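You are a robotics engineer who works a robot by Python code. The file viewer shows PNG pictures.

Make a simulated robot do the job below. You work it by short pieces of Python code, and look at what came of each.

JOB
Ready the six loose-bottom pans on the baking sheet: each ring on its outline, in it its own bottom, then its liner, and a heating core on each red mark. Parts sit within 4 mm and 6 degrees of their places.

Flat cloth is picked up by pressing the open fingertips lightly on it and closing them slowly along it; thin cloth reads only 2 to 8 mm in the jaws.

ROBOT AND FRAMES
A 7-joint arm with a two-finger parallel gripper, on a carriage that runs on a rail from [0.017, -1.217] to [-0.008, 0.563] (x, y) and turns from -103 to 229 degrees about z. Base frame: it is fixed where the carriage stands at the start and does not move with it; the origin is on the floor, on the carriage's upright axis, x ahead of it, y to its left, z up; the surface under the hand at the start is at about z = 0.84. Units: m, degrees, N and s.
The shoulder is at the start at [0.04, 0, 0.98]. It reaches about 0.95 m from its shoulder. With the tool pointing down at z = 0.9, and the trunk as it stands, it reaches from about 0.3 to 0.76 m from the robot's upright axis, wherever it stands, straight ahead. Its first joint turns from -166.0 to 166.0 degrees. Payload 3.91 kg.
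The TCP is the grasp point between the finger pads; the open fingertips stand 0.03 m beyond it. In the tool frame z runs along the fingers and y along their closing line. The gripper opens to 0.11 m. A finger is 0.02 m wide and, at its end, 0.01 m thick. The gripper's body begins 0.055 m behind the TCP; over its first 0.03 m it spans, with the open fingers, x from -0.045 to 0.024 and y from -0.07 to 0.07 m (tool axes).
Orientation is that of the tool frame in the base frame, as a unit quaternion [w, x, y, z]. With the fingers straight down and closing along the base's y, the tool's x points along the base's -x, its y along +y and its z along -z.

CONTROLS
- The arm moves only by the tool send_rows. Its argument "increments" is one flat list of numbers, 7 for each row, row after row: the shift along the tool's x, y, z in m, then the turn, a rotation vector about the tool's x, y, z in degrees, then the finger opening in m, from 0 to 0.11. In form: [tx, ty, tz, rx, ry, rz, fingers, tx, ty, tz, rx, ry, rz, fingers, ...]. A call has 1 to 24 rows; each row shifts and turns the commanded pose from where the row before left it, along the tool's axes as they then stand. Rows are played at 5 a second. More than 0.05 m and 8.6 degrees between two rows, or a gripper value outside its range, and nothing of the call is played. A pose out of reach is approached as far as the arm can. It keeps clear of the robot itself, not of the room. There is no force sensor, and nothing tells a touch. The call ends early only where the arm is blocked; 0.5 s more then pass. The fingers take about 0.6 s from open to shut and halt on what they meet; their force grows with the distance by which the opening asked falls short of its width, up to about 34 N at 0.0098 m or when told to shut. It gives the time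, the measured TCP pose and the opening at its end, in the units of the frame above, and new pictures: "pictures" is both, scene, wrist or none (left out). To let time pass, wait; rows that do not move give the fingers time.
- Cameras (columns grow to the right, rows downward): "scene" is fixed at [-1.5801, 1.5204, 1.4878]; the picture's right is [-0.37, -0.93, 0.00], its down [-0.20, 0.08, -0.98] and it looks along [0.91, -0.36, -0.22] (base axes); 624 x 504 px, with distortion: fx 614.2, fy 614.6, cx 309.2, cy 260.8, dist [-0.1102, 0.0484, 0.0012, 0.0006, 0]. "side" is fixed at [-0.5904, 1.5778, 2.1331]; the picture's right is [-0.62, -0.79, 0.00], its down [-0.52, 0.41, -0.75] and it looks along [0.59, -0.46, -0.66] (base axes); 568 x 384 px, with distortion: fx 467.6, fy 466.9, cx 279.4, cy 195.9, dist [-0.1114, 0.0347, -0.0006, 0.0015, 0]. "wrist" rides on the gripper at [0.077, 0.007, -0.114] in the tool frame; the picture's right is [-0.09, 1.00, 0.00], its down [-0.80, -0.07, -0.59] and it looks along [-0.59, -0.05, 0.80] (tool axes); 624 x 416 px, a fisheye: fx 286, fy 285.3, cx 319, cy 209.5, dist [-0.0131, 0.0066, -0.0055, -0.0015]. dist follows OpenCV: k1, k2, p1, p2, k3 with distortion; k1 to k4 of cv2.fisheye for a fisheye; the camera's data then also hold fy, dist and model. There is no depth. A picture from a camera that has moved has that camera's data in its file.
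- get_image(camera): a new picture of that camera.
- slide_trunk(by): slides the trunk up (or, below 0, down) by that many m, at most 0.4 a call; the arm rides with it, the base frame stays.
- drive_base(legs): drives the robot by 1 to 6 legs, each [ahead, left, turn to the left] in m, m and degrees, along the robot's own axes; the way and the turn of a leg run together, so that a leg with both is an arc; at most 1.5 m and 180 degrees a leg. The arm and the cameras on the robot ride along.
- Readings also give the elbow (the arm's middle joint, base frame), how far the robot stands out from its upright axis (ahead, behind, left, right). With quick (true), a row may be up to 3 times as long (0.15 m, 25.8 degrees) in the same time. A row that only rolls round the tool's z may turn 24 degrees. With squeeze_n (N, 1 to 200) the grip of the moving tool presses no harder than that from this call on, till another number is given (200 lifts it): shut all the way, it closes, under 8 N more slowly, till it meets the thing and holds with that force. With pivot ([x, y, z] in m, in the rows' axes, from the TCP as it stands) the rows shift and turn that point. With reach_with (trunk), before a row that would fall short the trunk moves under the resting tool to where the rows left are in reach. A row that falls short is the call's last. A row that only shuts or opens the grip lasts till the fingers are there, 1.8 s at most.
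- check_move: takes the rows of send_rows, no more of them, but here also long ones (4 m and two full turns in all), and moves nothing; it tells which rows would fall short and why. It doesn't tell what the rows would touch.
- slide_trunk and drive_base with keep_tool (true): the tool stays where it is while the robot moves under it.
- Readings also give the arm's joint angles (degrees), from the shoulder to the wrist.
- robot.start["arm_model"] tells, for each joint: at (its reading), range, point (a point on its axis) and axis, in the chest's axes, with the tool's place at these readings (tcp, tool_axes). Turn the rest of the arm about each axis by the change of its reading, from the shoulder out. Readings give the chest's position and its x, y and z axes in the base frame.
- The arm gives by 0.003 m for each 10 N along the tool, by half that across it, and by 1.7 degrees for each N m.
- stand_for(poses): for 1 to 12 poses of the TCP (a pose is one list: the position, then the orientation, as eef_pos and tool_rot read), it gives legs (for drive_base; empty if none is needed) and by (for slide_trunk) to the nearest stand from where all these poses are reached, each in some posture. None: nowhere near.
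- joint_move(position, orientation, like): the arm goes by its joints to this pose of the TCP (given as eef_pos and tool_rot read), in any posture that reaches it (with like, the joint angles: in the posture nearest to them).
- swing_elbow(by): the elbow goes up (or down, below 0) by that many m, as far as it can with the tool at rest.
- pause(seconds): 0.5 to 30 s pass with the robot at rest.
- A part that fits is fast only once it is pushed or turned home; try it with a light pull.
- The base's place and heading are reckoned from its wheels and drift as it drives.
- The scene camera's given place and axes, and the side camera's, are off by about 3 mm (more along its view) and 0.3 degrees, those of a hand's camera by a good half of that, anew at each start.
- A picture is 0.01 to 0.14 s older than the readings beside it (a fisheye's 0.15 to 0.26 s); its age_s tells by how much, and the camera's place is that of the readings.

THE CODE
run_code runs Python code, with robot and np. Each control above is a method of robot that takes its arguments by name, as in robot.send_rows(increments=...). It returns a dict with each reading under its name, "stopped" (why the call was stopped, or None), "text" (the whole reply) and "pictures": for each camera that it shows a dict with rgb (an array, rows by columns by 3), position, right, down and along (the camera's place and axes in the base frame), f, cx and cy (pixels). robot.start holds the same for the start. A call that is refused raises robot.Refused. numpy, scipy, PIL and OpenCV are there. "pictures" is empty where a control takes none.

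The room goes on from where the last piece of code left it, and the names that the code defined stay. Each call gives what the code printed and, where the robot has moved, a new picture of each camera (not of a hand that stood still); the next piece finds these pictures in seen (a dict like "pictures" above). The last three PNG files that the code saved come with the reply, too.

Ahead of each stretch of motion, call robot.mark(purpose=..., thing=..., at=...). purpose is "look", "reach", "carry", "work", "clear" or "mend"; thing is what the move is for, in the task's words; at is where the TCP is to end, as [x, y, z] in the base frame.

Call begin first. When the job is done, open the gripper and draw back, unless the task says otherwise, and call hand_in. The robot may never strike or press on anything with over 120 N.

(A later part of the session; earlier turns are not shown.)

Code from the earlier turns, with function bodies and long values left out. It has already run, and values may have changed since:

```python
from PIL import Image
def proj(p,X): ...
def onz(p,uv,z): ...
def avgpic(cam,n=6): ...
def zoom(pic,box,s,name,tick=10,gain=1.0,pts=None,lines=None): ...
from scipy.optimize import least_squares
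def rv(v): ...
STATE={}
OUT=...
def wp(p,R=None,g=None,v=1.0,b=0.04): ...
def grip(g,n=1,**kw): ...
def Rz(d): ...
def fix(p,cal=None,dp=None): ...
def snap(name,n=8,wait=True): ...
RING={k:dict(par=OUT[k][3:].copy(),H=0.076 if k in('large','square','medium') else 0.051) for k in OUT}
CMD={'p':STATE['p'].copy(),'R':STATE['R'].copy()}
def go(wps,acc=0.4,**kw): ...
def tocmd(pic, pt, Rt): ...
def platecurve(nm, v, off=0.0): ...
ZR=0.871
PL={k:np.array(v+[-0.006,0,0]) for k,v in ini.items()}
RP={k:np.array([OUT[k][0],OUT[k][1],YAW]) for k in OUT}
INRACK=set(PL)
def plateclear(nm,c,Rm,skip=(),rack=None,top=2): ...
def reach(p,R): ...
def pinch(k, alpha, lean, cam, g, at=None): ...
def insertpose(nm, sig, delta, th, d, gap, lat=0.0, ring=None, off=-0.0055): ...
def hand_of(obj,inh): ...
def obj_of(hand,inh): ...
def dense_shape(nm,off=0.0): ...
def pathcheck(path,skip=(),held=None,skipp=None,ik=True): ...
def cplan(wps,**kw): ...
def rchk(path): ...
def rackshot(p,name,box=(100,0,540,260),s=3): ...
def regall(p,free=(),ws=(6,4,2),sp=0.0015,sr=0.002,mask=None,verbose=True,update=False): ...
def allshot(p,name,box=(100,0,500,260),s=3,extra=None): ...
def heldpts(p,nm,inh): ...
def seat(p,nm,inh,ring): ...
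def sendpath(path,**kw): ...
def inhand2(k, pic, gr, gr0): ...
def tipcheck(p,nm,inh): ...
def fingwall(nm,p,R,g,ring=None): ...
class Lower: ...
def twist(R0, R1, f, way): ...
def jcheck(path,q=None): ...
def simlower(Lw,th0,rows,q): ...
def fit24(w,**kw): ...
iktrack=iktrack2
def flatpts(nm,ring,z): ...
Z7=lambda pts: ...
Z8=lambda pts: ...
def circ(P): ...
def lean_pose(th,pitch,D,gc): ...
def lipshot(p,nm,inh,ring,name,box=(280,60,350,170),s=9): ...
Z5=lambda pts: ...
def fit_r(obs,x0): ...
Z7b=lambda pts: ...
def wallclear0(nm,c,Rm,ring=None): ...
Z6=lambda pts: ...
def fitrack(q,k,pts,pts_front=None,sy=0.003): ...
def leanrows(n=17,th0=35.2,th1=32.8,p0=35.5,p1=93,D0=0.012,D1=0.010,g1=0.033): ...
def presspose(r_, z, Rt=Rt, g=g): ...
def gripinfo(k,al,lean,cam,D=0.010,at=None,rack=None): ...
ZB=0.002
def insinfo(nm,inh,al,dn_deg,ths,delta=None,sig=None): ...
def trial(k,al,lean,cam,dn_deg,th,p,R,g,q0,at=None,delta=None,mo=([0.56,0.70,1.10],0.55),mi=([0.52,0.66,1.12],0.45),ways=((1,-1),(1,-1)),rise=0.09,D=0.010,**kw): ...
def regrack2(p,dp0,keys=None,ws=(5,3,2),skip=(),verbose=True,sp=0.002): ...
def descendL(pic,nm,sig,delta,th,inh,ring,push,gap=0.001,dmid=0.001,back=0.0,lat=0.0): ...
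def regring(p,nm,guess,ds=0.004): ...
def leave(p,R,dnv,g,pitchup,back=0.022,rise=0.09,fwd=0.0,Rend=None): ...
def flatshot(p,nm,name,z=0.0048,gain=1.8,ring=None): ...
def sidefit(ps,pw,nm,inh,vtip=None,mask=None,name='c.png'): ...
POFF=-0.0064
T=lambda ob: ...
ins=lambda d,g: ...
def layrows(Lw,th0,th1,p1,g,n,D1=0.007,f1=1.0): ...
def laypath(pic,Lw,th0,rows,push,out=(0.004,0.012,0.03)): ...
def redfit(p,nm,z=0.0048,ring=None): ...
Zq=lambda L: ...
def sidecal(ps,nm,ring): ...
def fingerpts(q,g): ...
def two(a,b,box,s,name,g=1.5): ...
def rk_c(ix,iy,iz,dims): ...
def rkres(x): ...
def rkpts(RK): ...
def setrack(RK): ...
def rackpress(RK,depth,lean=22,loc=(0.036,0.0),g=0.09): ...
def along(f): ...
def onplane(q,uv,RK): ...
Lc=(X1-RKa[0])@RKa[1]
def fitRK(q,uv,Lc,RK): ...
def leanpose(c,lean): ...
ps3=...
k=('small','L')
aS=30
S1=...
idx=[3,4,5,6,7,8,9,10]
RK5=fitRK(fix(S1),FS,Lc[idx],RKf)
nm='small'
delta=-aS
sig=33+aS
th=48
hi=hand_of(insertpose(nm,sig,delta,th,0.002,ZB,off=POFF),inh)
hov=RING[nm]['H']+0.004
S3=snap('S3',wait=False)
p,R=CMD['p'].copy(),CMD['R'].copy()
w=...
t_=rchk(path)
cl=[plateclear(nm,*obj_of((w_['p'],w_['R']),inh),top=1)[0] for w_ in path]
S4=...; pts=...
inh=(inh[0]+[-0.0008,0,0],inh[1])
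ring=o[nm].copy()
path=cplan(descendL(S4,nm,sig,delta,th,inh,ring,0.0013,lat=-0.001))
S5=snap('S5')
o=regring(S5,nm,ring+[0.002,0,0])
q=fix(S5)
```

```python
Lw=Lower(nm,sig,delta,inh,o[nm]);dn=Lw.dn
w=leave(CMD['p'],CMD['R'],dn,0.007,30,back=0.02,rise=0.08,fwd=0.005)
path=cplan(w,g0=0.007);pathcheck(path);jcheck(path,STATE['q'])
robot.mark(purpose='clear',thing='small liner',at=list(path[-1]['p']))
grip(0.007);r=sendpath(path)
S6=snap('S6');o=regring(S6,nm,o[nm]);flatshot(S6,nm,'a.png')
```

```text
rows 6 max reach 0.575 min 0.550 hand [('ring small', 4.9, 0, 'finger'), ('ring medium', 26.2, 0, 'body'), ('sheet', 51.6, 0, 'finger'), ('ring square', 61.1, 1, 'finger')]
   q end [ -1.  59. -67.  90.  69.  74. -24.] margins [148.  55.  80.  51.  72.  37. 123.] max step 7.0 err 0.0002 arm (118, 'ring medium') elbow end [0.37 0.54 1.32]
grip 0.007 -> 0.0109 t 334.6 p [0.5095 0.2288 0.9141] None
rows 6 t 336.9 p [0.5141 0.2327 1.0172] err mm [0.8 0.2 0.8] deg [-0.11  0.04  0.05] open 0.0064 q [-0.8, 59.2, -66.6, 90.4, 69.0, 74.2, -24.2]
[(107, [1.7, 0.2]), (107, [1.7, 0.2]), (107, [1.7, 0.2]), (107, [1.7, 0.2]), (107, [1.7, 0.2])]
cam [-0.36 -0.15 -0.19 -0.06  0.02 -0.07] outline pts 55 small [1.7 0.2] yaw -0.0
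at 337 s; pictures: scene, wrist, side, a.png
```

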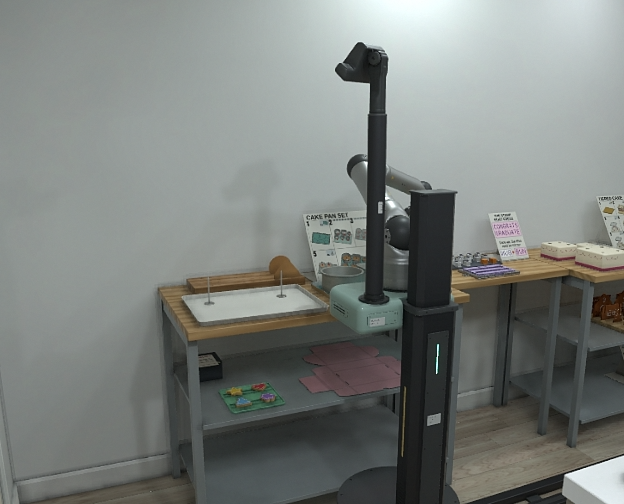

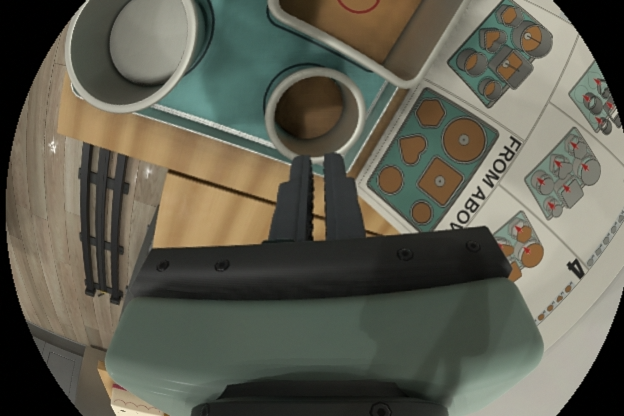

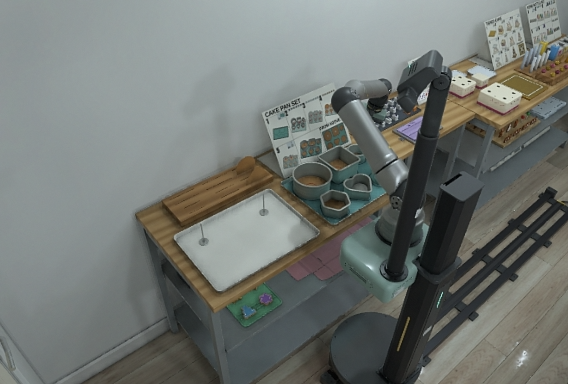

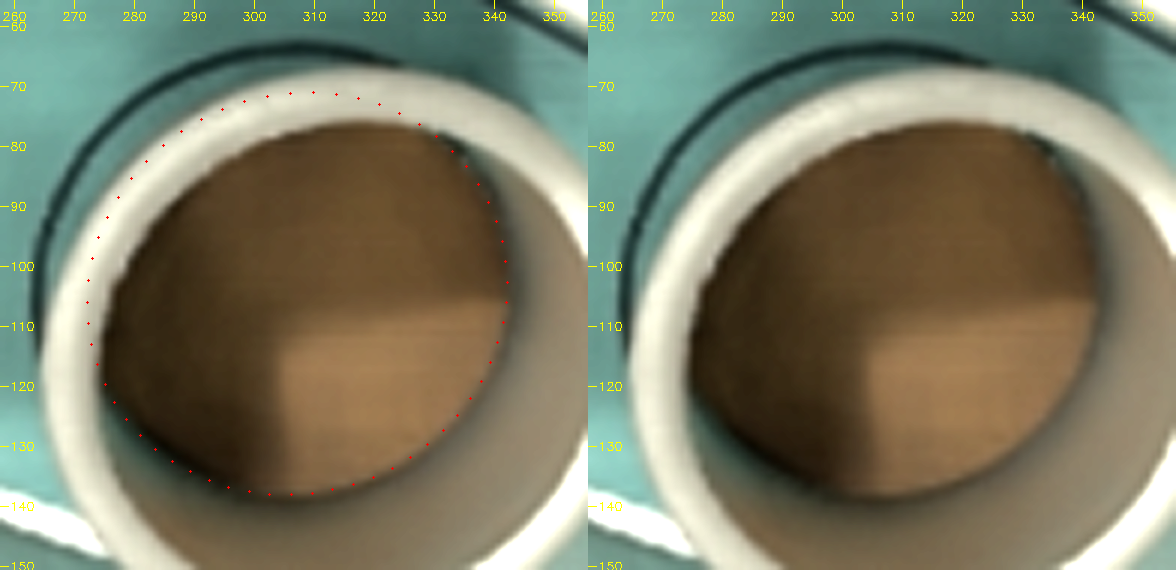

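```python
o=regall(S6,free=['medium','small'],ws=(6,4,3,2))
PL[('medium','L')][0]=RK5[0][0]+0.0207+0.0012;PL[('heart','L')][0]=RK5[0][0]-0.0575+0.0012
for al in (0,3): gr,gr0,ih=gripinfo(('medium','L'),al,0,-1)
insinfo('medium',ih,3,82,(48,51,54))
trial(('medium','L'),0,0,-1,82,51,CMD['p'],CMD['R'],0.007,STATE['q'],rise=0.04,mo=([0.56,0.68,1.10],0.7),mi=([0.53,0.66,1.10],0.35))
```

```text
cam [-0.45 -0.07 -0.19 -0.08  0.   -0.09] outline pts 55 med 0.41
   [('square', 0.6, 0.9, -1.1), ('small', 1.6, 0.2, -0.0), ('medium', -1.3, -6.8, 0.0)]
medium 0 0 -1 tcp [0.739 0.717 0.964] reach 0.724 [(45.8, 'card', 'body'), (50.1, 'wall', 'body')] inh [0.     0.     0.0701]
medium 3 0 -1 tcp [0.739 0.713 0.964] reach 0.721 [(36.9, 'card', 'body'), (50.0, 'wall', 'body')] inh [ 0.     -0.      0.0701]
medium dn 82 th 48 d 6.7 reach 0.576 fw 6.3 3.9 [(58.2, 'sheet', 'finger'), (62.9, 'table', 'finger')] [(2.8, 'ring medium', 'finger')]
medium dn 82 th 51 d 7.0 reach 0.567 fw 11.1 8.7 [(61.7, 'sheet', 'finger'), (66.5, 'table', 'finger')] [(7.6, 'ring medium', 'finger')]
medium dn 82 th 54 d 7.3 reach 0.557 fw 16.0 13.4 [(65.1, 'sheet', 'finger'), (69.9, 'table', 'finger')] [(12.4, 'ring medium', 'finger')]
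out way -1 -34
rows 18 max reach 0.724 min 0.513 hand [('card', 38.4, 13, 'body'), ('wall', 50.1, 17, 'body'), (('heart', 'L'), 56.2, 17, 'finger'), ('ring square', 103.3, 0, 'finger')]
   q end [-29.  82. -72.  38.  71.  86.  83.] margins [106.  36.  63.  36.  93.  25.  89.] max step 17.0 err 0.0001 arm (48, 'card') elbow end [0.38 0.72 1.18]
  in way 1 262
rows 38 max reach 0.734 min 0.371 hand [('card', 43.5, 2, 'body'), ('wall', 45.4, 2, 'body'), ('sheet', 62.0, 37, 'finger'), (('heart', 'L'), 66.6, 0, 'finger')] plate [('rack', -12.2, 0), ('table', 5.2, 37), ('card', 23.1, 7), ('sheet', 24.2, 37)]
   q end [  97.  118.  115.   92.  -77.  114. -172.] margins [60.  0. 32. 15. 87.  1.  0.] max step 51.0 err 0.0149 arm (48, 'wall') elbow end [0.03 0.22 0.98]
  in way -1 -98
rows 22 max reach 0.733 min 0.502 hand [('card', 34.6, 3, 'body'), ('wall', 49.2, 2, 'body'), ('sheet', 62.0, 21, 'finger'), (('heart', 'L'), 66.6, 0, 'finger')] plate [('rack', -12.6, 0), ('table', 5.2, 21), (('heart', 'L'), 22.8, 4), ('sheet', 24.2, 21)]
   q end [ 17.  75. -68.  92.  71. 107.  85.] margins [113.  37.  62.  29.  93.   2.  84.] max step 17.0 err 0.0002 arm (48, 'wall') elbow end [0.38 0.42 1.22]
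at 337 s; pictures: none, as the robot has not moved
```

```python
k=('medium','L');aM=0;gr=pinch(k,aM,0,-1,0.009);gr0=gr
p,R=CMD['p'].copy(),CMD['R'].copy()
w=[wp(p+[0,0.08,0.035],twist(R,gr[1],0.15,-1)[0],0.012,b=0.06),wp([0.56,0.68,1.07],twist(R,gr[1],0.75,-1)[0],0.018,b=0.09),wp(gr[0]+[-0.02,0.006,0.068],gr[1],0.018,b=0.04),wp(gr[0]+[0,0.002,0.024],gr[1],0.018,v=0.6)]
path=fit24(w);pathcheck(path);jcheck(path,STATE['q']);t_=rchk(path);print(t_)
if 'every row is in reach' in t_:
    robot.mark(purpose='reach',thing='medium liner',at=list(gr[0]))
    r=sendpath(path)
    T1=snap('T1');T1['dp']=np.array([-0.001,0,-0.003,0,0,0]);rackshot(T1,'a.png')
```

```text
rows 16 max reach 0.725 min 0.503 hand [(('medium', 'L'), 16.8, 15, 'finger'), ('card', 43.0, 12, 'body'), ('wall', 50.1, 15, 'body'), (('heart', 'L'), 60.7, 13, 'finger')]
   q end [-29.  80. -72.  37.  70.  88.  84.] margins [107.  38.  65.  35.  94.  27.  88.] max step 15.0 err 0.0002 arm (50, 'wall') elbow end [0.38 0.72 1.2 ]
every row is in reach
rows 16 t 341.0 p [0.7382 0.72   0.9876] err mm [-0.5  1.3 -1.3] deg [-0.16  0.23  0.22] open 0.0181 q [-28.3, 79.6, -70.6, 35.9, 68.0, 87.8, 84.2]
at 342 s; pictures: scene, wrist, side, a.png
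```

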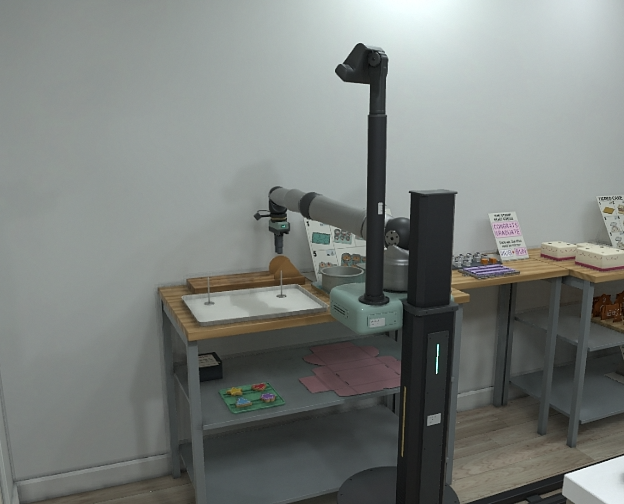

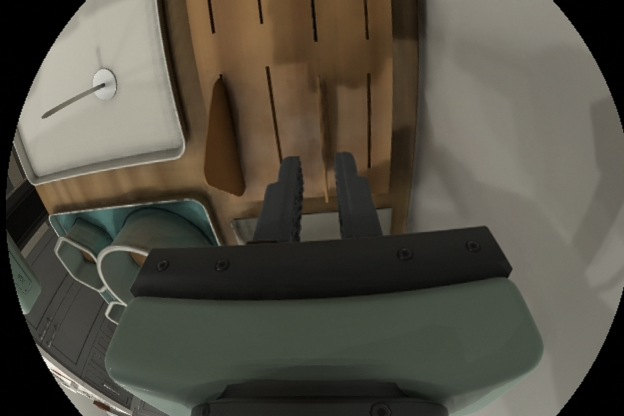

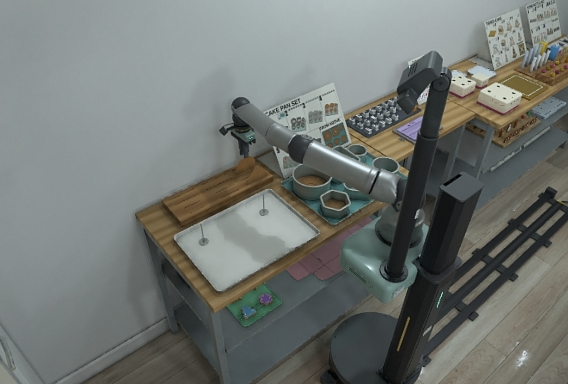

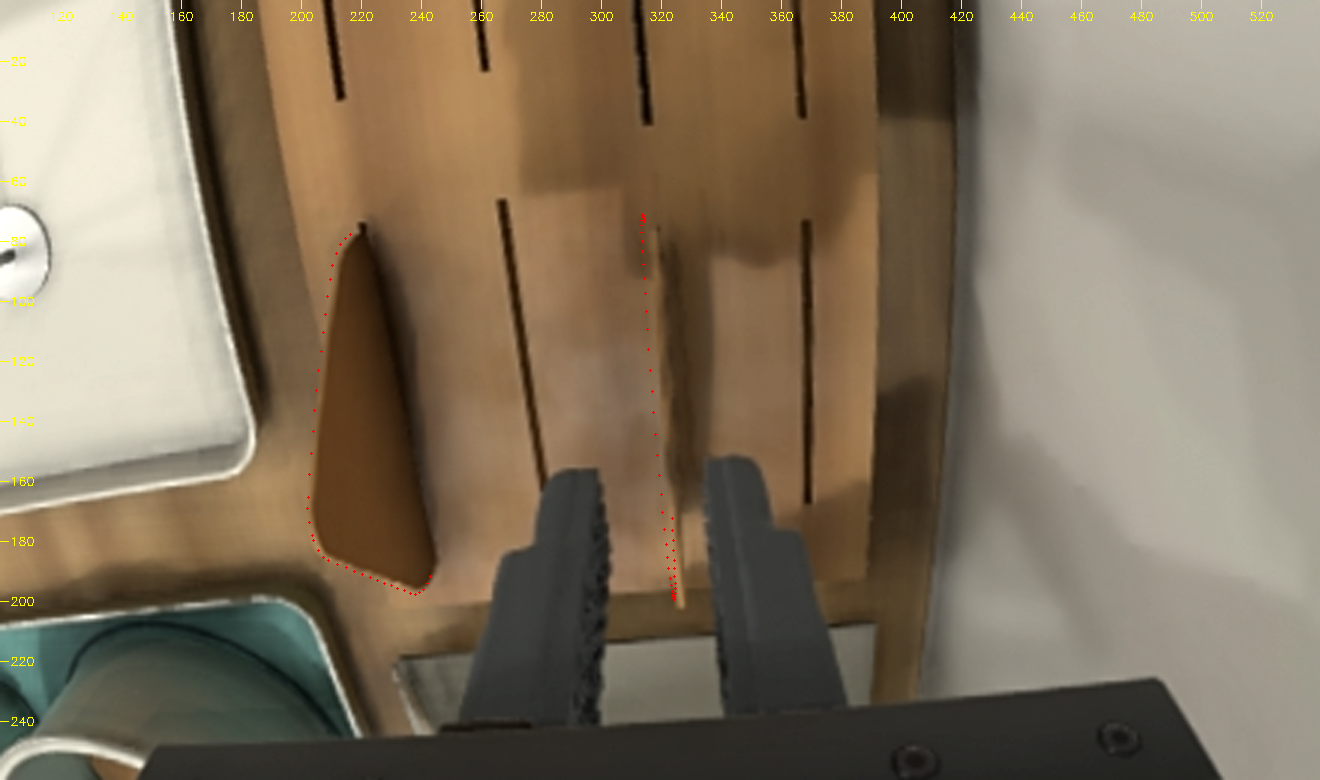

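```python
q=fix(T1);X=platecurve('medium',PL[k])[0];pts=proj(q,X[X[:,2]>ZR-0.003])
Image.fromarray(np.hstack([zoom(T1,(295,60,350,215),6,None,gain=1.6,pts=pts),zoom(T1,(295,60,350,215),6,None,gain=1.6)])).save('a.png')
for d in ([0.001,0,0],[0,0.001,0],[0,0,0.001]):
    u2=proj(q,X[X[:,2]>ZR-0.003]+d);print(d,u2[u2[:,1].argmin()]-pts[pts[:,1].argmin()],u2[u2[:,1].argmax()]-pts[pts[:,1].argmax()])
print(pts[pts[:,1].argmin()],pts[pts[:,1].argmax()])
sl=np.array([onz(q,u_,0.868) for u_ in Zq([(806,220),(808,503),(502,200),(648,125),(802,118),(362,223),(341,100),(485,71)])]).reshape(-1,3);print(sl.round(4))
```

```text
[0.001, 0, 0] [ 1.3686 -0.0958] [ 1.3321 -0.0742]
[0, 0.001, 0] [-0.1018 -1.2913] [-0.0782 -1.0984]
[0, 0, 0.001] [-0.0247  0.196 ] [0.0186 0.755 ]
[313.7976  71.0051] [324.2145 199.295 ]
[[0.7803 0.7594 0.868 ]
 [0.781  0.6722 0.868 ]
 [0.7005 0.7706 0.868 ]
 [0.7403 0.7872 0.868 ]
 [0.7799 0.7877 0.868 ]
 [0.6609 0.7703 0.868 ]
 [0.6605 0.8062 0.868 ]
 [0.7001 0.8068 0.868 ]]
at 342 s; pictures: a.png
```

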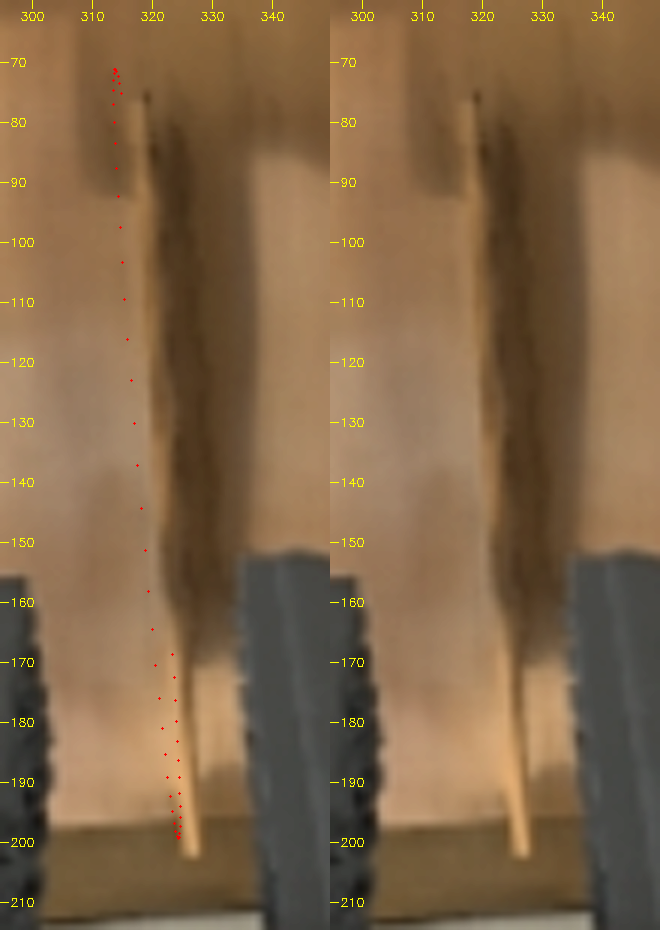

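```python
PL[k][:3]+=[0.0021,-0.003,-0.0005];gr0=pinch(k,aM,0,-1,0.0095);gr=(gr0[0],Rz(-0.5)@gr0[1]);pc,Rc=tocmd(T1,*gr);pc=pc+[0.0008,0,0];print(pc-CMD['p'],reach(pc,Rc))
path=cplan([wp(pc,Rc,0.018,v=0.35)]);t_=rchk(path);print(t_)
if 'every row is in reach' in t_:
    r=sendpath(path);grip(0.0)
    T2=snap('T2',wait=False);T2['dp']=T1['dp'].copy();rackshot(T2,'a.png',box=(150,0,450,260))
    inh=inhand2(k,T2,gr,gr0);print(inh[0],tipcheck(T2,'medium',inh))
```

```text
[ 0.0032 -0.0063 -0.022 ] 0.7264071257836004
every row is in reach
rows 2 t 342.5 p [0.7421 0.7118 0.9662] err mm [ 0.3 -0.9 -0.3] deg [0.11 0.1  0.16] open 0.0181 q [-27.9, 80.9, -69.7, 36.5, 68.2, 85.9, 84.1]
grip 0.0 -> 0.0008 t 343.4 p [0.742  0.7113 0.9661] None
grip offset mm [ 0.  -1.2 -0.9] spin 0.05
[0.0012 0.     0.0698] [311.4324  69.8779]
at 343 s; pictures: scene, wrist, side, a.png
```

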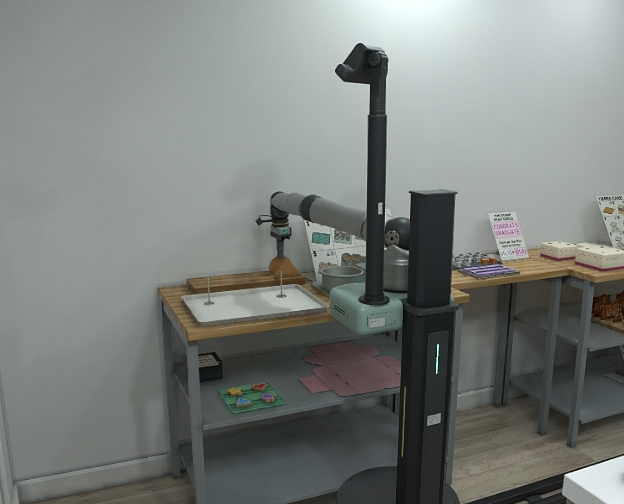

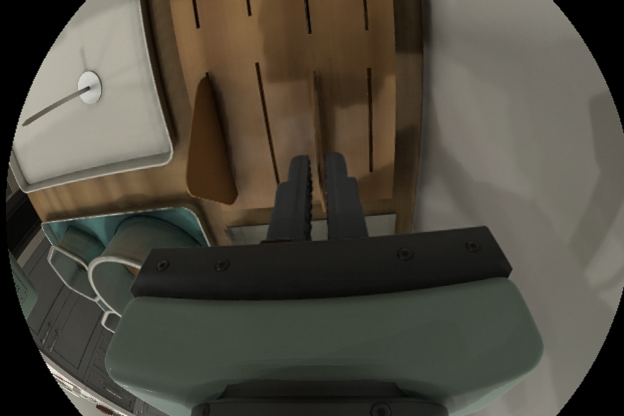

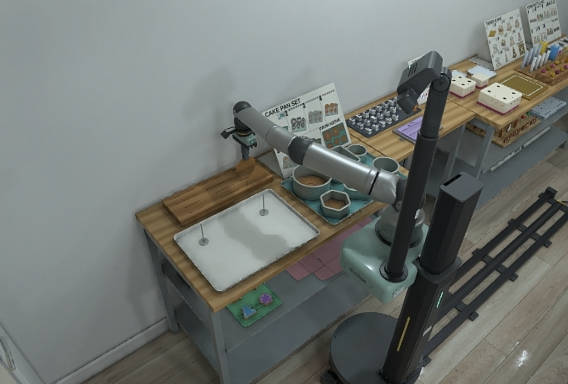

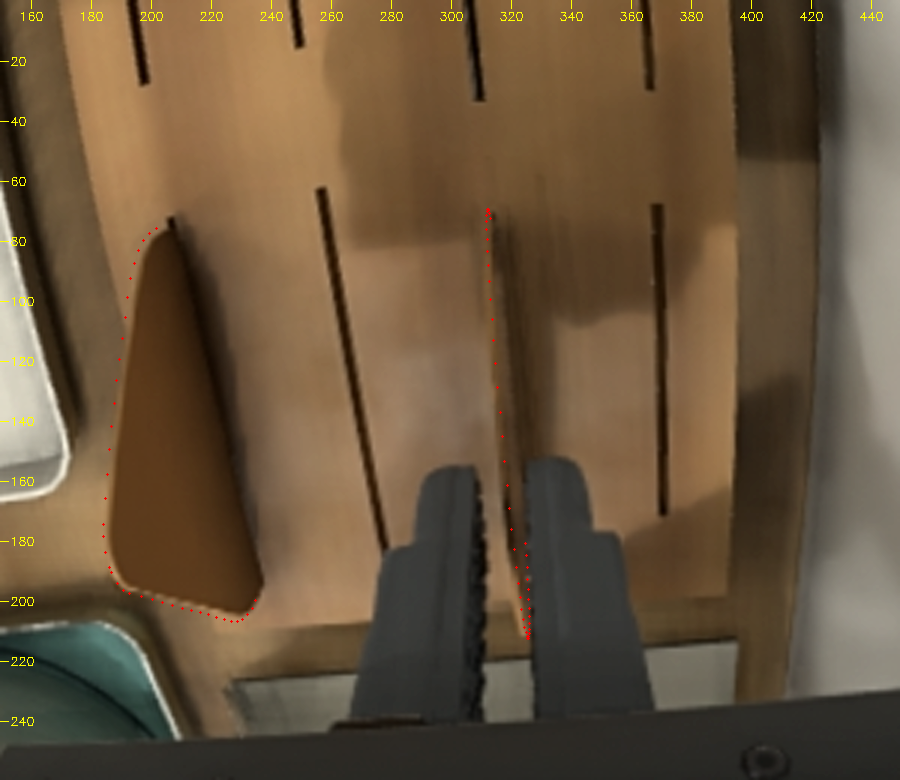

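```python
nm='medium';delta=-aM;th=52;INRACK.discard(k);RP['medium'][:2]=OUT['medium'][:2]+np.array([-0.0012,-0.0071])
for dnn in (80,72):
    sig=dnn+aM;hi=hand_of(insertpose(nm,sig,delta,th,0.002,ZB,off=POFF),inh);hov=RING[nm]['H']+0.004
    p,R=CMD['p'].copy(),CMD['R'].copy()
    w=[wp(p+[0,0,0.042],R,0.0,v=0.3,b=0.006),wp(p+[-0.015,0.008,0.135],R,0.0,b=0.04),wp([0.55,0.66,1.11],twist(R,hi[1],0.3,-1)[0],0.0,b=0.1),wp(hi[0]+[0.01,0.03,0.125],twist(R,hi[1],0.95,-1)[0],0.0,b=0.04),wp(hi[0]+[0,0,hov],hi[1],0.0,v=0.7)]
    path=fit24(w);pathcheck(path,held=(nm,inh));qe=jcheck(path,STATE['q']);t_=rchk(path);print(t_)
    cl=[plateclear(nm,*obj_of((w_['p'],w_['R']),inh),top=1)[0] for w_ in path];print(cl);print(iktrack(path)[0][:,5].round(0))
    Lw=Lower(nm,sig,delta,inh,RP[nm],t=0.0015,z0=ZB);rows=layrows(Lw,th,38,78,0.011,6,f1=1,D1=0.006);Lw.show(rows);simlower(Lw,th,rows,qe)
```

```text
rows 21 max reach 0.729 min 0.510 hand [('card', 42.3, 0, 'body'), ('wall', 47.6, 0, 'body'), (('heart', 'L'), 69.7, 0, 'finger'), ('ring medium', 72.6, 20, 'finger')] plate [('rack', -12.8, 0), ('ring medium', 17.2, 20), ('table', 20.2, 0), ('card', 35.4, 5)]
   q end [ 16.  67. -72.  93.  66. 110.  88.] margins [115.  38.  64.  32.  96.   5.  84.] max step 15.0 err 0.0002 arm (47, 'wall') elbow end [0.36 0.44 1.28]
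every row is in reach
[(-25.4, 'rack'), (-12.8, 'rack'), (1.2, 'rack'), (16.2, 'rack'), (41.0, 'card'), (43.9, 'card'), (35.4, 'card'), (48.2, ('heart', 'L')), (80.2, ('heart', 'L')), (78.4, 'ring large'), (70.6, 'ring large'), (69.3, 'ring large'), (71.9, 'ring large'), (63.7, 'ring large'), (59.5, 'ring large'), (64.0, 'ring large'), (63.0, 'ring square'), (66.3, 'ring square'), (59.0, 'ring medium'), (36.9, 'ring medium'), (19.8, 'ring medium'), (17.2, 'ring medium')]
[ 87.  88.  89.  91.  95.  96.  95.  95.  96.  96.  96.  97.  98. 100. 102. 104. 106. 109. 110. 110. 110.]
[48.5 54.5  9.1 11.   1. ] wall 9.3 upper finger over plate 8.5 reach 0.553 [(61.4, 'sheet', 'finger')]
[46.6 59.4  8.4 11.   1. ] wall 8.5 upper finger over plate 7.3 reach 0.542 [(58.4, 'sheet', 'finger')]
[44.4 64.4  7.8 11.   1. ] wall 7.0 upper finger over plate 6.2 reach 0.530 [(55.2, 'sheet', 'finger')]
[42.2 69.3  7.1 11.   1. ] wall 5.6 upper finger over plate 5.0 reach 0.519 [(52.0, 'sheet', 'finger')]
[39.8 74.3  6.5 11.   1. ] wall 4.3 upper finger over plate 3.9 reach 0.507 [(48.9, 'sheet', 'finger')]
[38. 78.  6. 11.  1.] wall 3.5 upper finger over plate 3.1 reach 0.498 [(46.5, 'sheet', 'finger')]
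   q end [  1.  74. -76. 108.  77.  84.  85.] margins [148.  44.  71.  39.  87.  11.  86.] max step 4.0 err 0.0001 arm (153, 'ring medium') elbow end [0.4  0.52 1.23]
rows 22 max reach 0.730 min 0.500 hand [('card', 42.3, 0, 'body'), ('wall', 47.6, 0, 'body'), (('heart', 'L'), 69.6, 0, 'finger'), ('ring medium', 72.6, 21, 'finger')] plate [('rack', -13.3, 0), ('ring medium', 17.2, 21), ('table', 19.7, 0), ('card', 38.2, 5)]
   q end [ 15.  66. -72.  97.  69. 109.  93.] margins [115.  38.  63.  32.  95.   6.  79.] max step 15.0 err 0.0002 arm (47, 'wall') elbow end [0.36 0.44 1.28]
every row is in reach
[(-25.4, 'rack'), (-13.3, 'rack'), (0.2, 'rack'), (14.2, 'rack'), (40.0, 'rack'), (43.9, 'card'), (38.2, 'card'), (42.6, ('heart', 'L')), (67.3, ('heart', 'L')), (85.1, 'ring large'), (74.3, 'ring large'), (69.5, 'ring large'), (70.5, 'ring large'), (69.6, 'ring large'), (62.0, 'ring large'), (59.1, 'ring large'), (63.3, 'ring square'), (62.5, 'ring square'), (65.6, 'ring square'), (57.5, 'ring medium'), (35.5, 'ring medium'), (19.5, 'ring medium'), (17.2, 'ring medium')]
[ 87.  88.  89.  91.  94.  96.  95.  95.  95.  96.  96.  96.  97.  98. 100. 101. 103. 106. 108. 109. 109. 109.]
[48.5 54.5  9.1 11.   1. ] wall 9.3 upper finger over plate 8.5 reach 0.538 [(61.2, 'sheet', 'finger')]
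[46.6 59.4  8.4 11.   1. ] wall 8.5 upper finger over plate 7.3 reach 0.528 [(58.2, 'sheet', 'finger')]
[44.4 64.4  7.8 11.   1. ] wall 7.0 upper finger over plate 6.2 reach 0.517 [(55.2, 'sheet', 'finger')]
[42.2 69.3  7.1 11.   1. ] wall 5.6 upper finger over plate 5.0 reach 0.507 [(52.0, 'sheet', 'finger')]
[39.8 74.3  6.5 11.   1. ] wall 4.3 upper finger over plate 3.9 reach 0.497 [(48.9, 'sheet', 'finger')]
[38. 78.  6. 11.  1.] wall 3.5 upper finger over plate 3.1 reach 0.490 [(46.6, 'sheet', 'finger')]
   q end [  1.  74. -76. 109.  79.  84.  91.] margins [147.  44.  71.  38.  85.  12.  81.] max step 4.0 err 0.0001 arm (154, 'ring medium') elbow end [0.4  0.53 1.23]
at 343 s; pictures: scene, wrist, side
```

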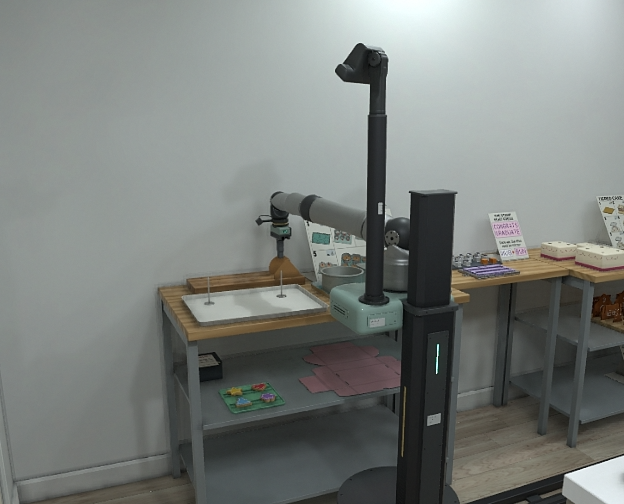

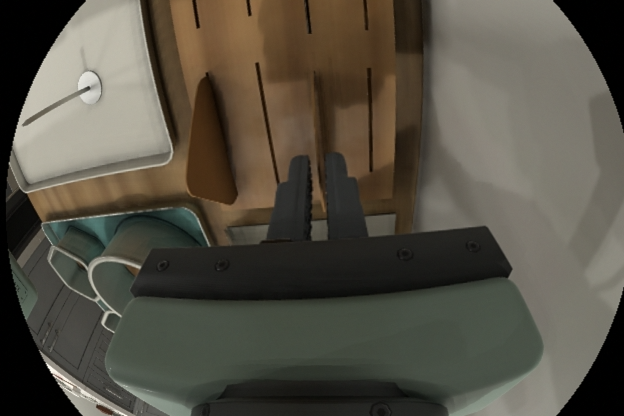

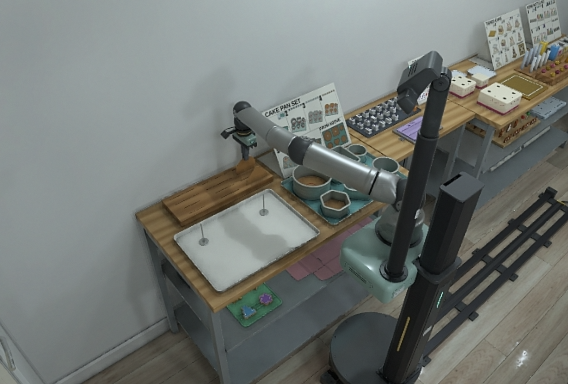

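```python
sig=80+aM;hi=hand_of(insertpose(nm,sig,delta,th,0.002,ZB,off=POFF),inh)
w=[wp(p+[0,0,0.042],R,0.0,v=0.3,b=0.006),wp(p+[-0.015,0.008,0.135],R,0.0,b=0.04),wp([0.55,0.66,1.11],twist(R,hi[1],0.3,-1)[0],0.0,b=0.1),wp(hi[0]+[0.01,0.03,0.125],twist(R,hi[1],0.95,-1)[0],0.0,b=0.04),wp(hi[0]+[0,0,hov],hi[1],0.0,v=0.7)]
path=fit24(w)
robot.mark(purpose='carry',thing='medium liner',at=list(hi[0]))
r=sendpath(path)
T3=snap('T3');o=regring(T3,nm,RP[nm]);print('tip',tipcheck(T3,nm,inh),'open',STATE['open']);seat(T3,nm,inh,o[nm])
allshot(T3,'a.png',extra=heldpts(T3,nm,inh),box=(150,0,500,260))
pts=proj(fix(T3),heldpts(T3,nm,inh));Image.fromarray(np.hstack([zoom(T3,(295,55,335,165),8,None,gain=1.5,pts=pts),zoom(T3,(295,55,335,165),8,None,gain=1.5)])).save('b.png')
ps4=avgpic('side',6);two(ps3,ps4,(140,130,310,260),5,'c.png',1.3)
```

```text
rows 21 t 348.0 p [0.3568 0.2161 1.0164] err mm [ 1.7  0.5 -0.9] deg [-0.07  0.1  -0.12] open 0.0001 q [19.7, 58.5, -60.2, 93.3, 58.4, 100.9, 93.4]
[(110, [-1.5, -6.9]), (110, [-1.5, -6.9]), (110, [-1.5, -6.9]), (110, [-1.5, -6.9]), (110, [-1.5, -6.9])]
cam [ 1.41 -1.42 -1.03  0.12 -0.04 -0.06] outline pts 59 medium [-1.5 -6.9] yaw 0.0
tip [311.4324  69.8779] open 0.0001
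tilt 52.0 d 1.9 lat -3.7 gap 79.6 wall,low (None, 18.9)
at 349 s; pictures: scene, wrist, side, a.png, b.png, c.png
```

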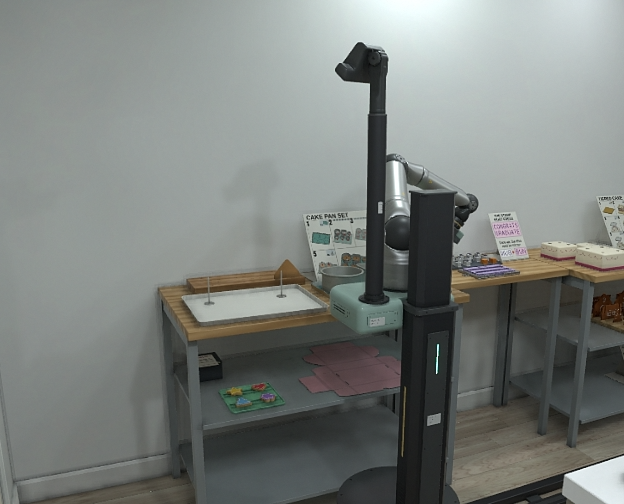

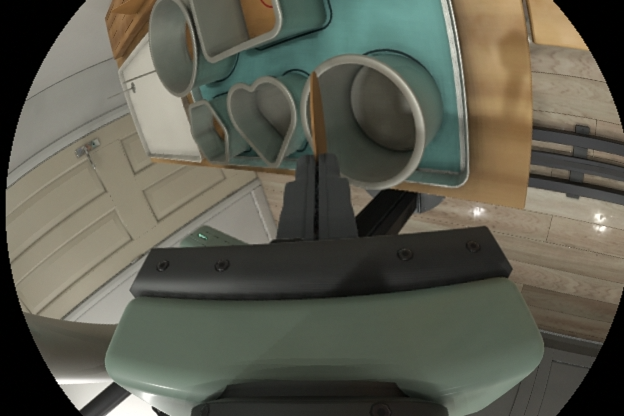

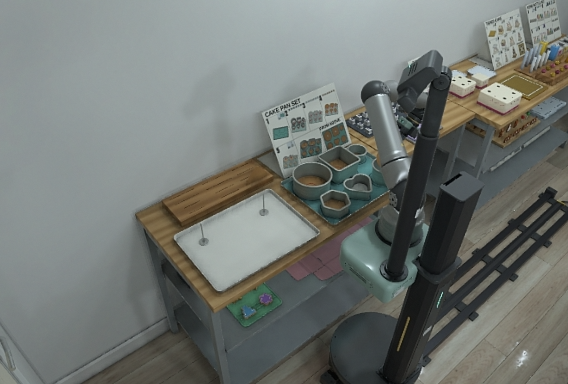

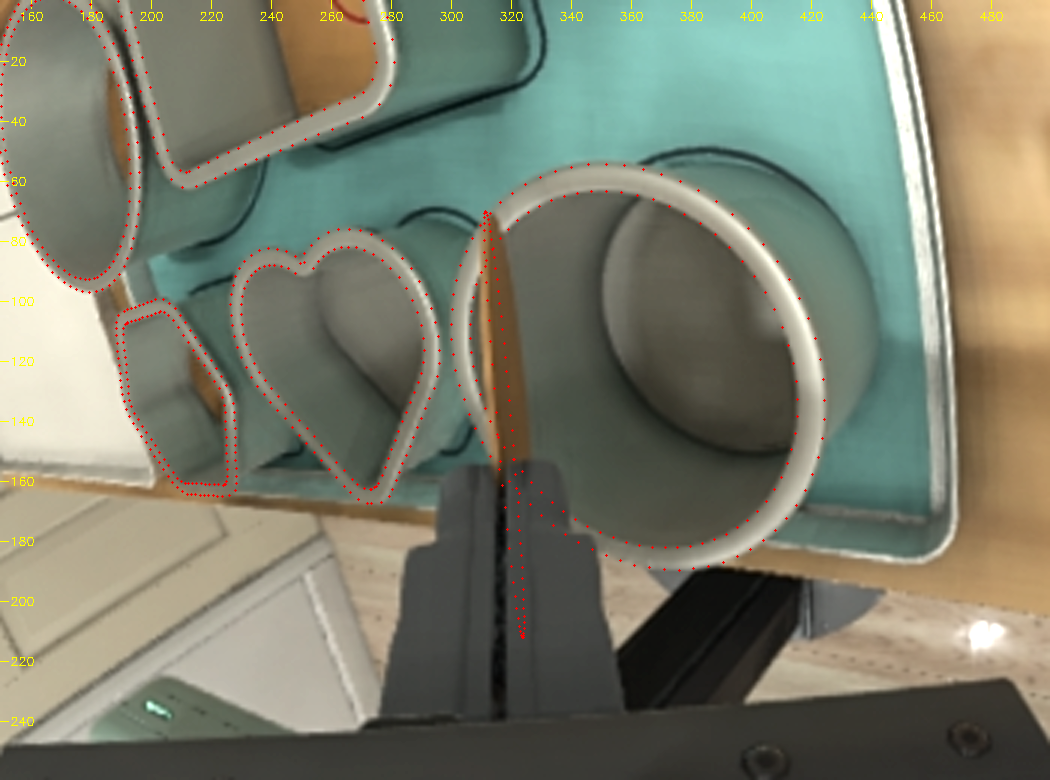

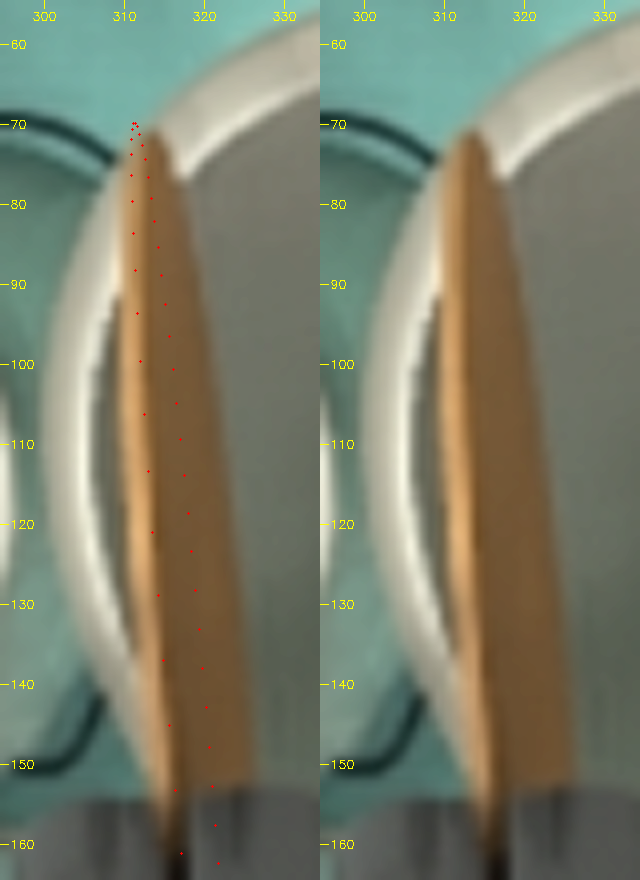

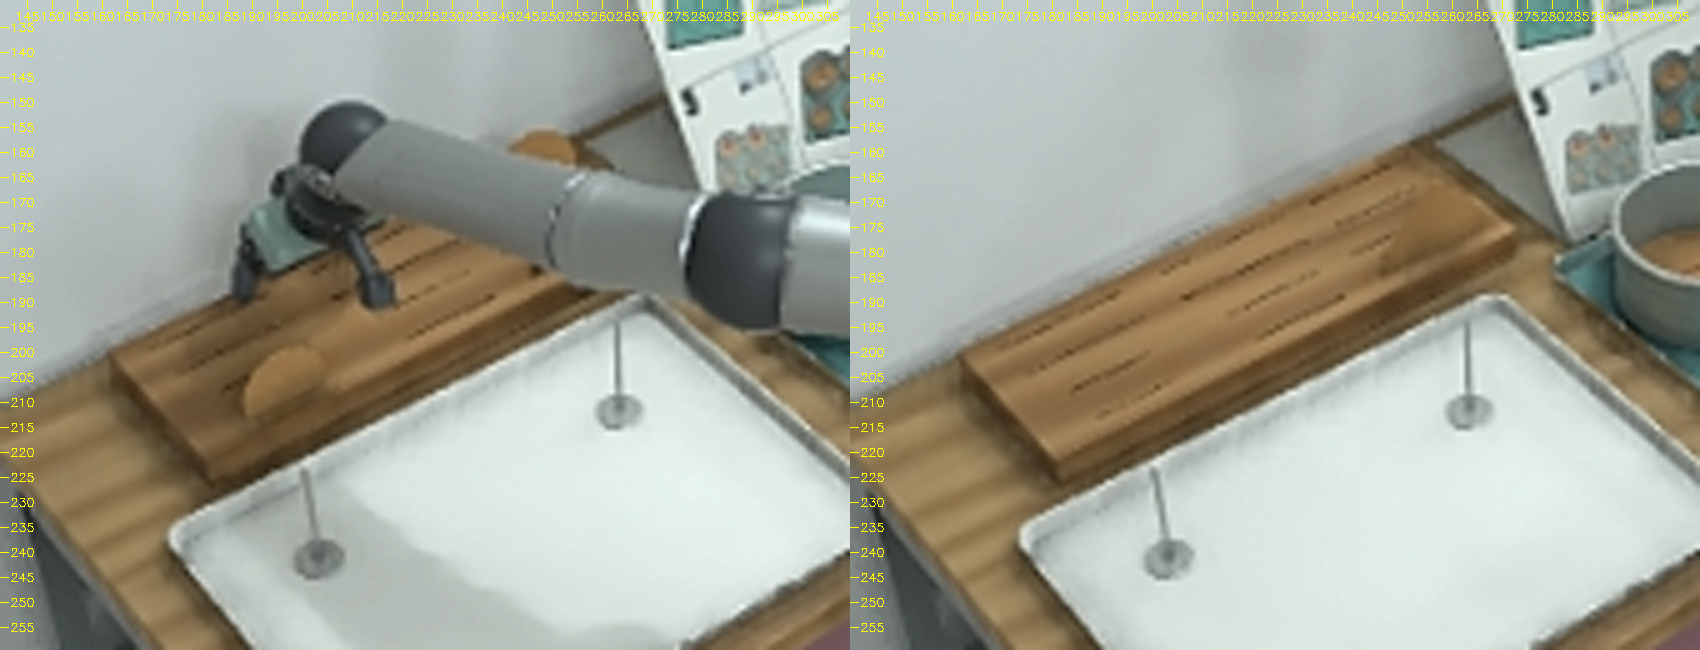

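```python
grip(0.0,squeeze_n=200)
T4=snap('T4');o=regring(T4,nm,RP[nm]);print('tip',tipcheck(T4,nm,inh),'open',STATE['open']);seat(T4,nm,inh,o[nm])
def bend(inh,a,b=0.0):
    D=rv(np.array([np.radians(a),0,np.radians(b)]));pv=np.array([0,-0.0005,0.025]);return pv+D@(inh[0]-[0,0,0.025]),D@inh[1]
pts=proj(fix(T4),heldpts(T4,nm,bend(inh,0)));Image.fromarray(np.hstack([zoom(T4,(295,55,335,165),8,None,gain=1.5,pts=pts),zoom(T4,(295,55,335,165),8,None,gain=1.5,pts=proj(fix(T4),heldpts(T4,nm,bend(inh,-2.3))))])).save('b.png')
```

```text
grip 0.0 -> 0.0001 t 348.8 p [0.3568 0.2163 1.0165] None
[(109, [-1.5, -6.9]), (109, [-1.5, -6.9]), (109, [-1.5, -6.9]), (109, [-1.5, -6.9]), (109, [-1.5, -6.9])]
cam [ 1.41 -1.43 -0.92  0.1  -0.05 -0.05] outline pts 63 medium [-1.5 -6.9] yaw 0.0
tip [311.4324  69.8779] open 0.0001
tilt 52.0 d 2.0 lat -3.6 gap 79.7 wall,low (None, 18.8)
at 349 s; pictures: scene, wrist, side, b.png
```

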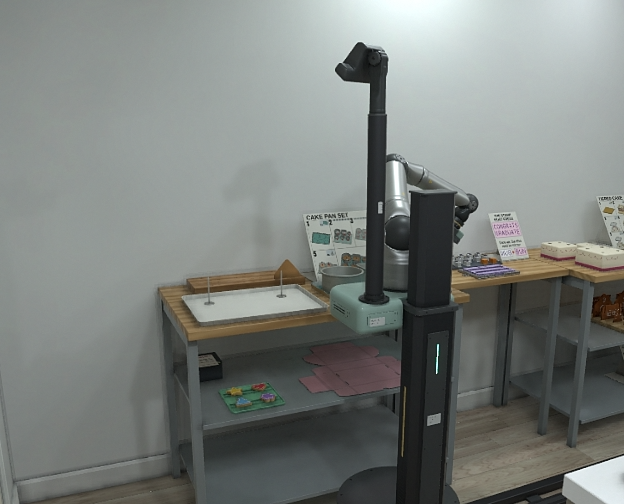

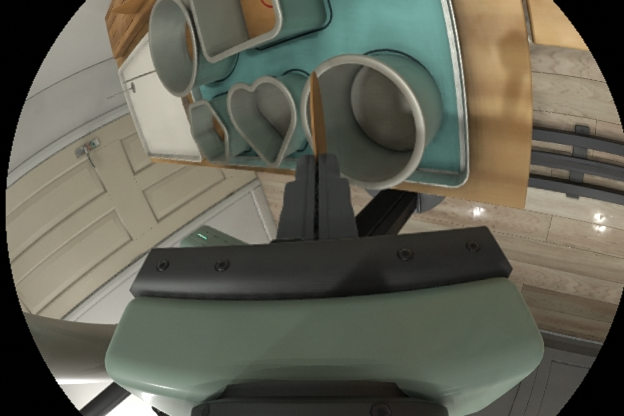

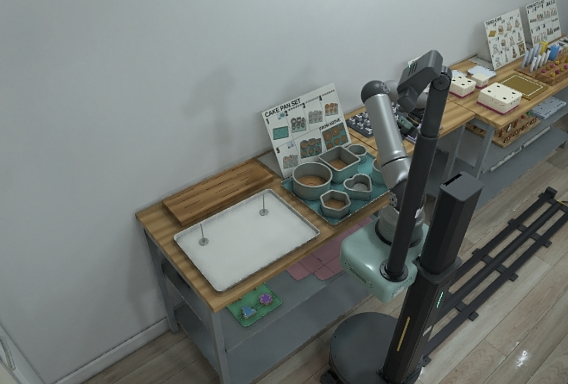

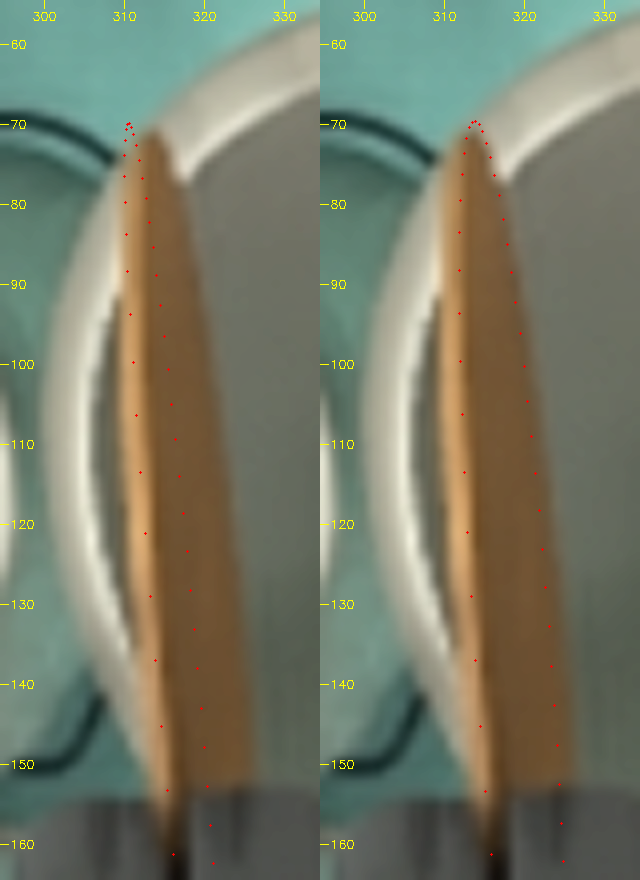

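```python
q=fix(T4);obsn=[(310.9,80),(310.8,100),(311.6,120),(313.3,140)];obsf=[(316.2,80),(320.3,100),(323.0,120),(325.0,140),(325.6,150)]
P2d=dense_shape(nm,POFF)
def curve(x):
    ih=bend((inh[0]+[x[2],0,0],inh[1]),x[0],x[1]);c,Rm=obj_of((q['t'],q['R']),ih);return proj(q,c+np.c_[P2d,np.zeros(len(P2d))]@Rm.T),ih
def rs(x):
    uv,_=curve(x);i0=uv[:,1].argmin();r=[]
    for (u_,v_),sg in [(a,-1) for a in obsn]+[(a,1) for a in obsf]:
        m=abs(uv[:,1]-v_)<0.4;r.append(((uv[m,0].min() if sg<0 else uv[m,0].max())-u_))
    return np.r_[r,(uv[i0,1]-70.5)]
s=least_squares(rs,[-2.3,0,0],x_scale=[1,1,0.001],diff_step=None,jac='3-point',method='trf');print(s.x,s.fun.round(1))
from scipy.optimize import minimize
s=minimize(lambda x:(rs(x*[1,1,0.001])**2).sum(),[-2.3,0.5,-0.3],method='Nelder-Mead');xb=s.x*[1,1,0.001];print(xb,rs(xb).round(1));inhb=curve(xb)[1];seat(T4,nm,inhb,o[nm])
ring=o[nm].copy();RP[nm]=ring.copy();sig=78+aM;th=53
path=cplan(descendL(T4,nm,sig,delta,th,inhb,ring,0.0068,gap=0.0025));pathcheck(path);jcheck(path,STATE['q'])
h=hand_of(insertpose(nm,sig,delta,th,0.006,ZB+0.0025,ring=ring,off=POFF),inhb);print('fingwall',fingwall(nm,*h,0.0,ring),'pitch',np.degrees(np.arcsin(-h[1][2,2])))
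```

```text
[-2.6854 -1.3164 -0.0005] [-0.2 -0.1  0.1 -0.   0.4 -0.1 -0.2 -0.1  0.1  0. ]
[-2.6812 -1.312  -0.0006] [-0.2 -0.1  0.1  0.   0.4 -0.1 -0.2 -0.1  0.1  0.1]
tilt 54.7 d 0.6 lat -3.0 gap 77.4 wall,low (None, 22.0)
dmax 7.2
rows 11 max reach 0.564 min 0.554 hand [('ring medium', 16.3, 7, 'finger'), ('sheet', 70.4, 8, 'finger'), ('table', 73.4, 10, 'finger'), ('ring square', 136.3, 1, 'finger')]
   q end [ 21.  65. -56.  95.  64.  96.  92.] margins [142.  53.  87.  52. 100.  13.  77.] max step 1.0 err 0.0000 arm (154, 'ring medium') elbow end [0.35 0.41 1.28]
fingwall 14.8 pitch 50.318989623762775
at 349 s; pictures: none, as the robot has not moved
```

```python
robot.mark(purpose='carry',thing='medium liner',at=list(path[-1]['p']))
r=sendpath(path)
T5=snap('T5');o=regring(T5,nm,ring+[0.001,0.005,0]);seat(T5,nm,inhb,o[nm])
allshot(T5,'a.png',extra=heldpts(T5,nm,inhb),box=(200,0,500,260))
pts=proj(fix(T5),heldpts(T5,nm,inhb));Image.fromarray(np.hstack([zoom(T5,(295,55,340,165),8,None,gain=1.5,pts=pts),zoom(T5,(295,55,340,165),8,None,gain=1.5)])).save('b.png')
```

```text
rows 11 t 352.0 p [0.3523 0.2288 0.9419] err mm [-1.2  0.8 -0.1] deg [-0.24 -0.01  0.05] open 0.0001 q [22.9, 62.4, -52.3, 95.9, 61.4, 93.4, 93.0]
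[(84, [-2.3, -1.0]), (84, [-2.3, -1.0]), (84, [-2.3, -1.1]), (84, [-2.3, -1.0]), (84, [-2.3, -1.1])]
cam [ 0.8  -1.62 -0.98 -0.01 -0.1   0.  ] outline pts 56 medium [-2.3 -1. ] yaw 0.0
tilt 53.1 d 7.5 lat -0.5 gap 4.0 wall,low (0.73, 14.3)
at 352 s; pictures: scene, wrist, side, a.png, b.png
```

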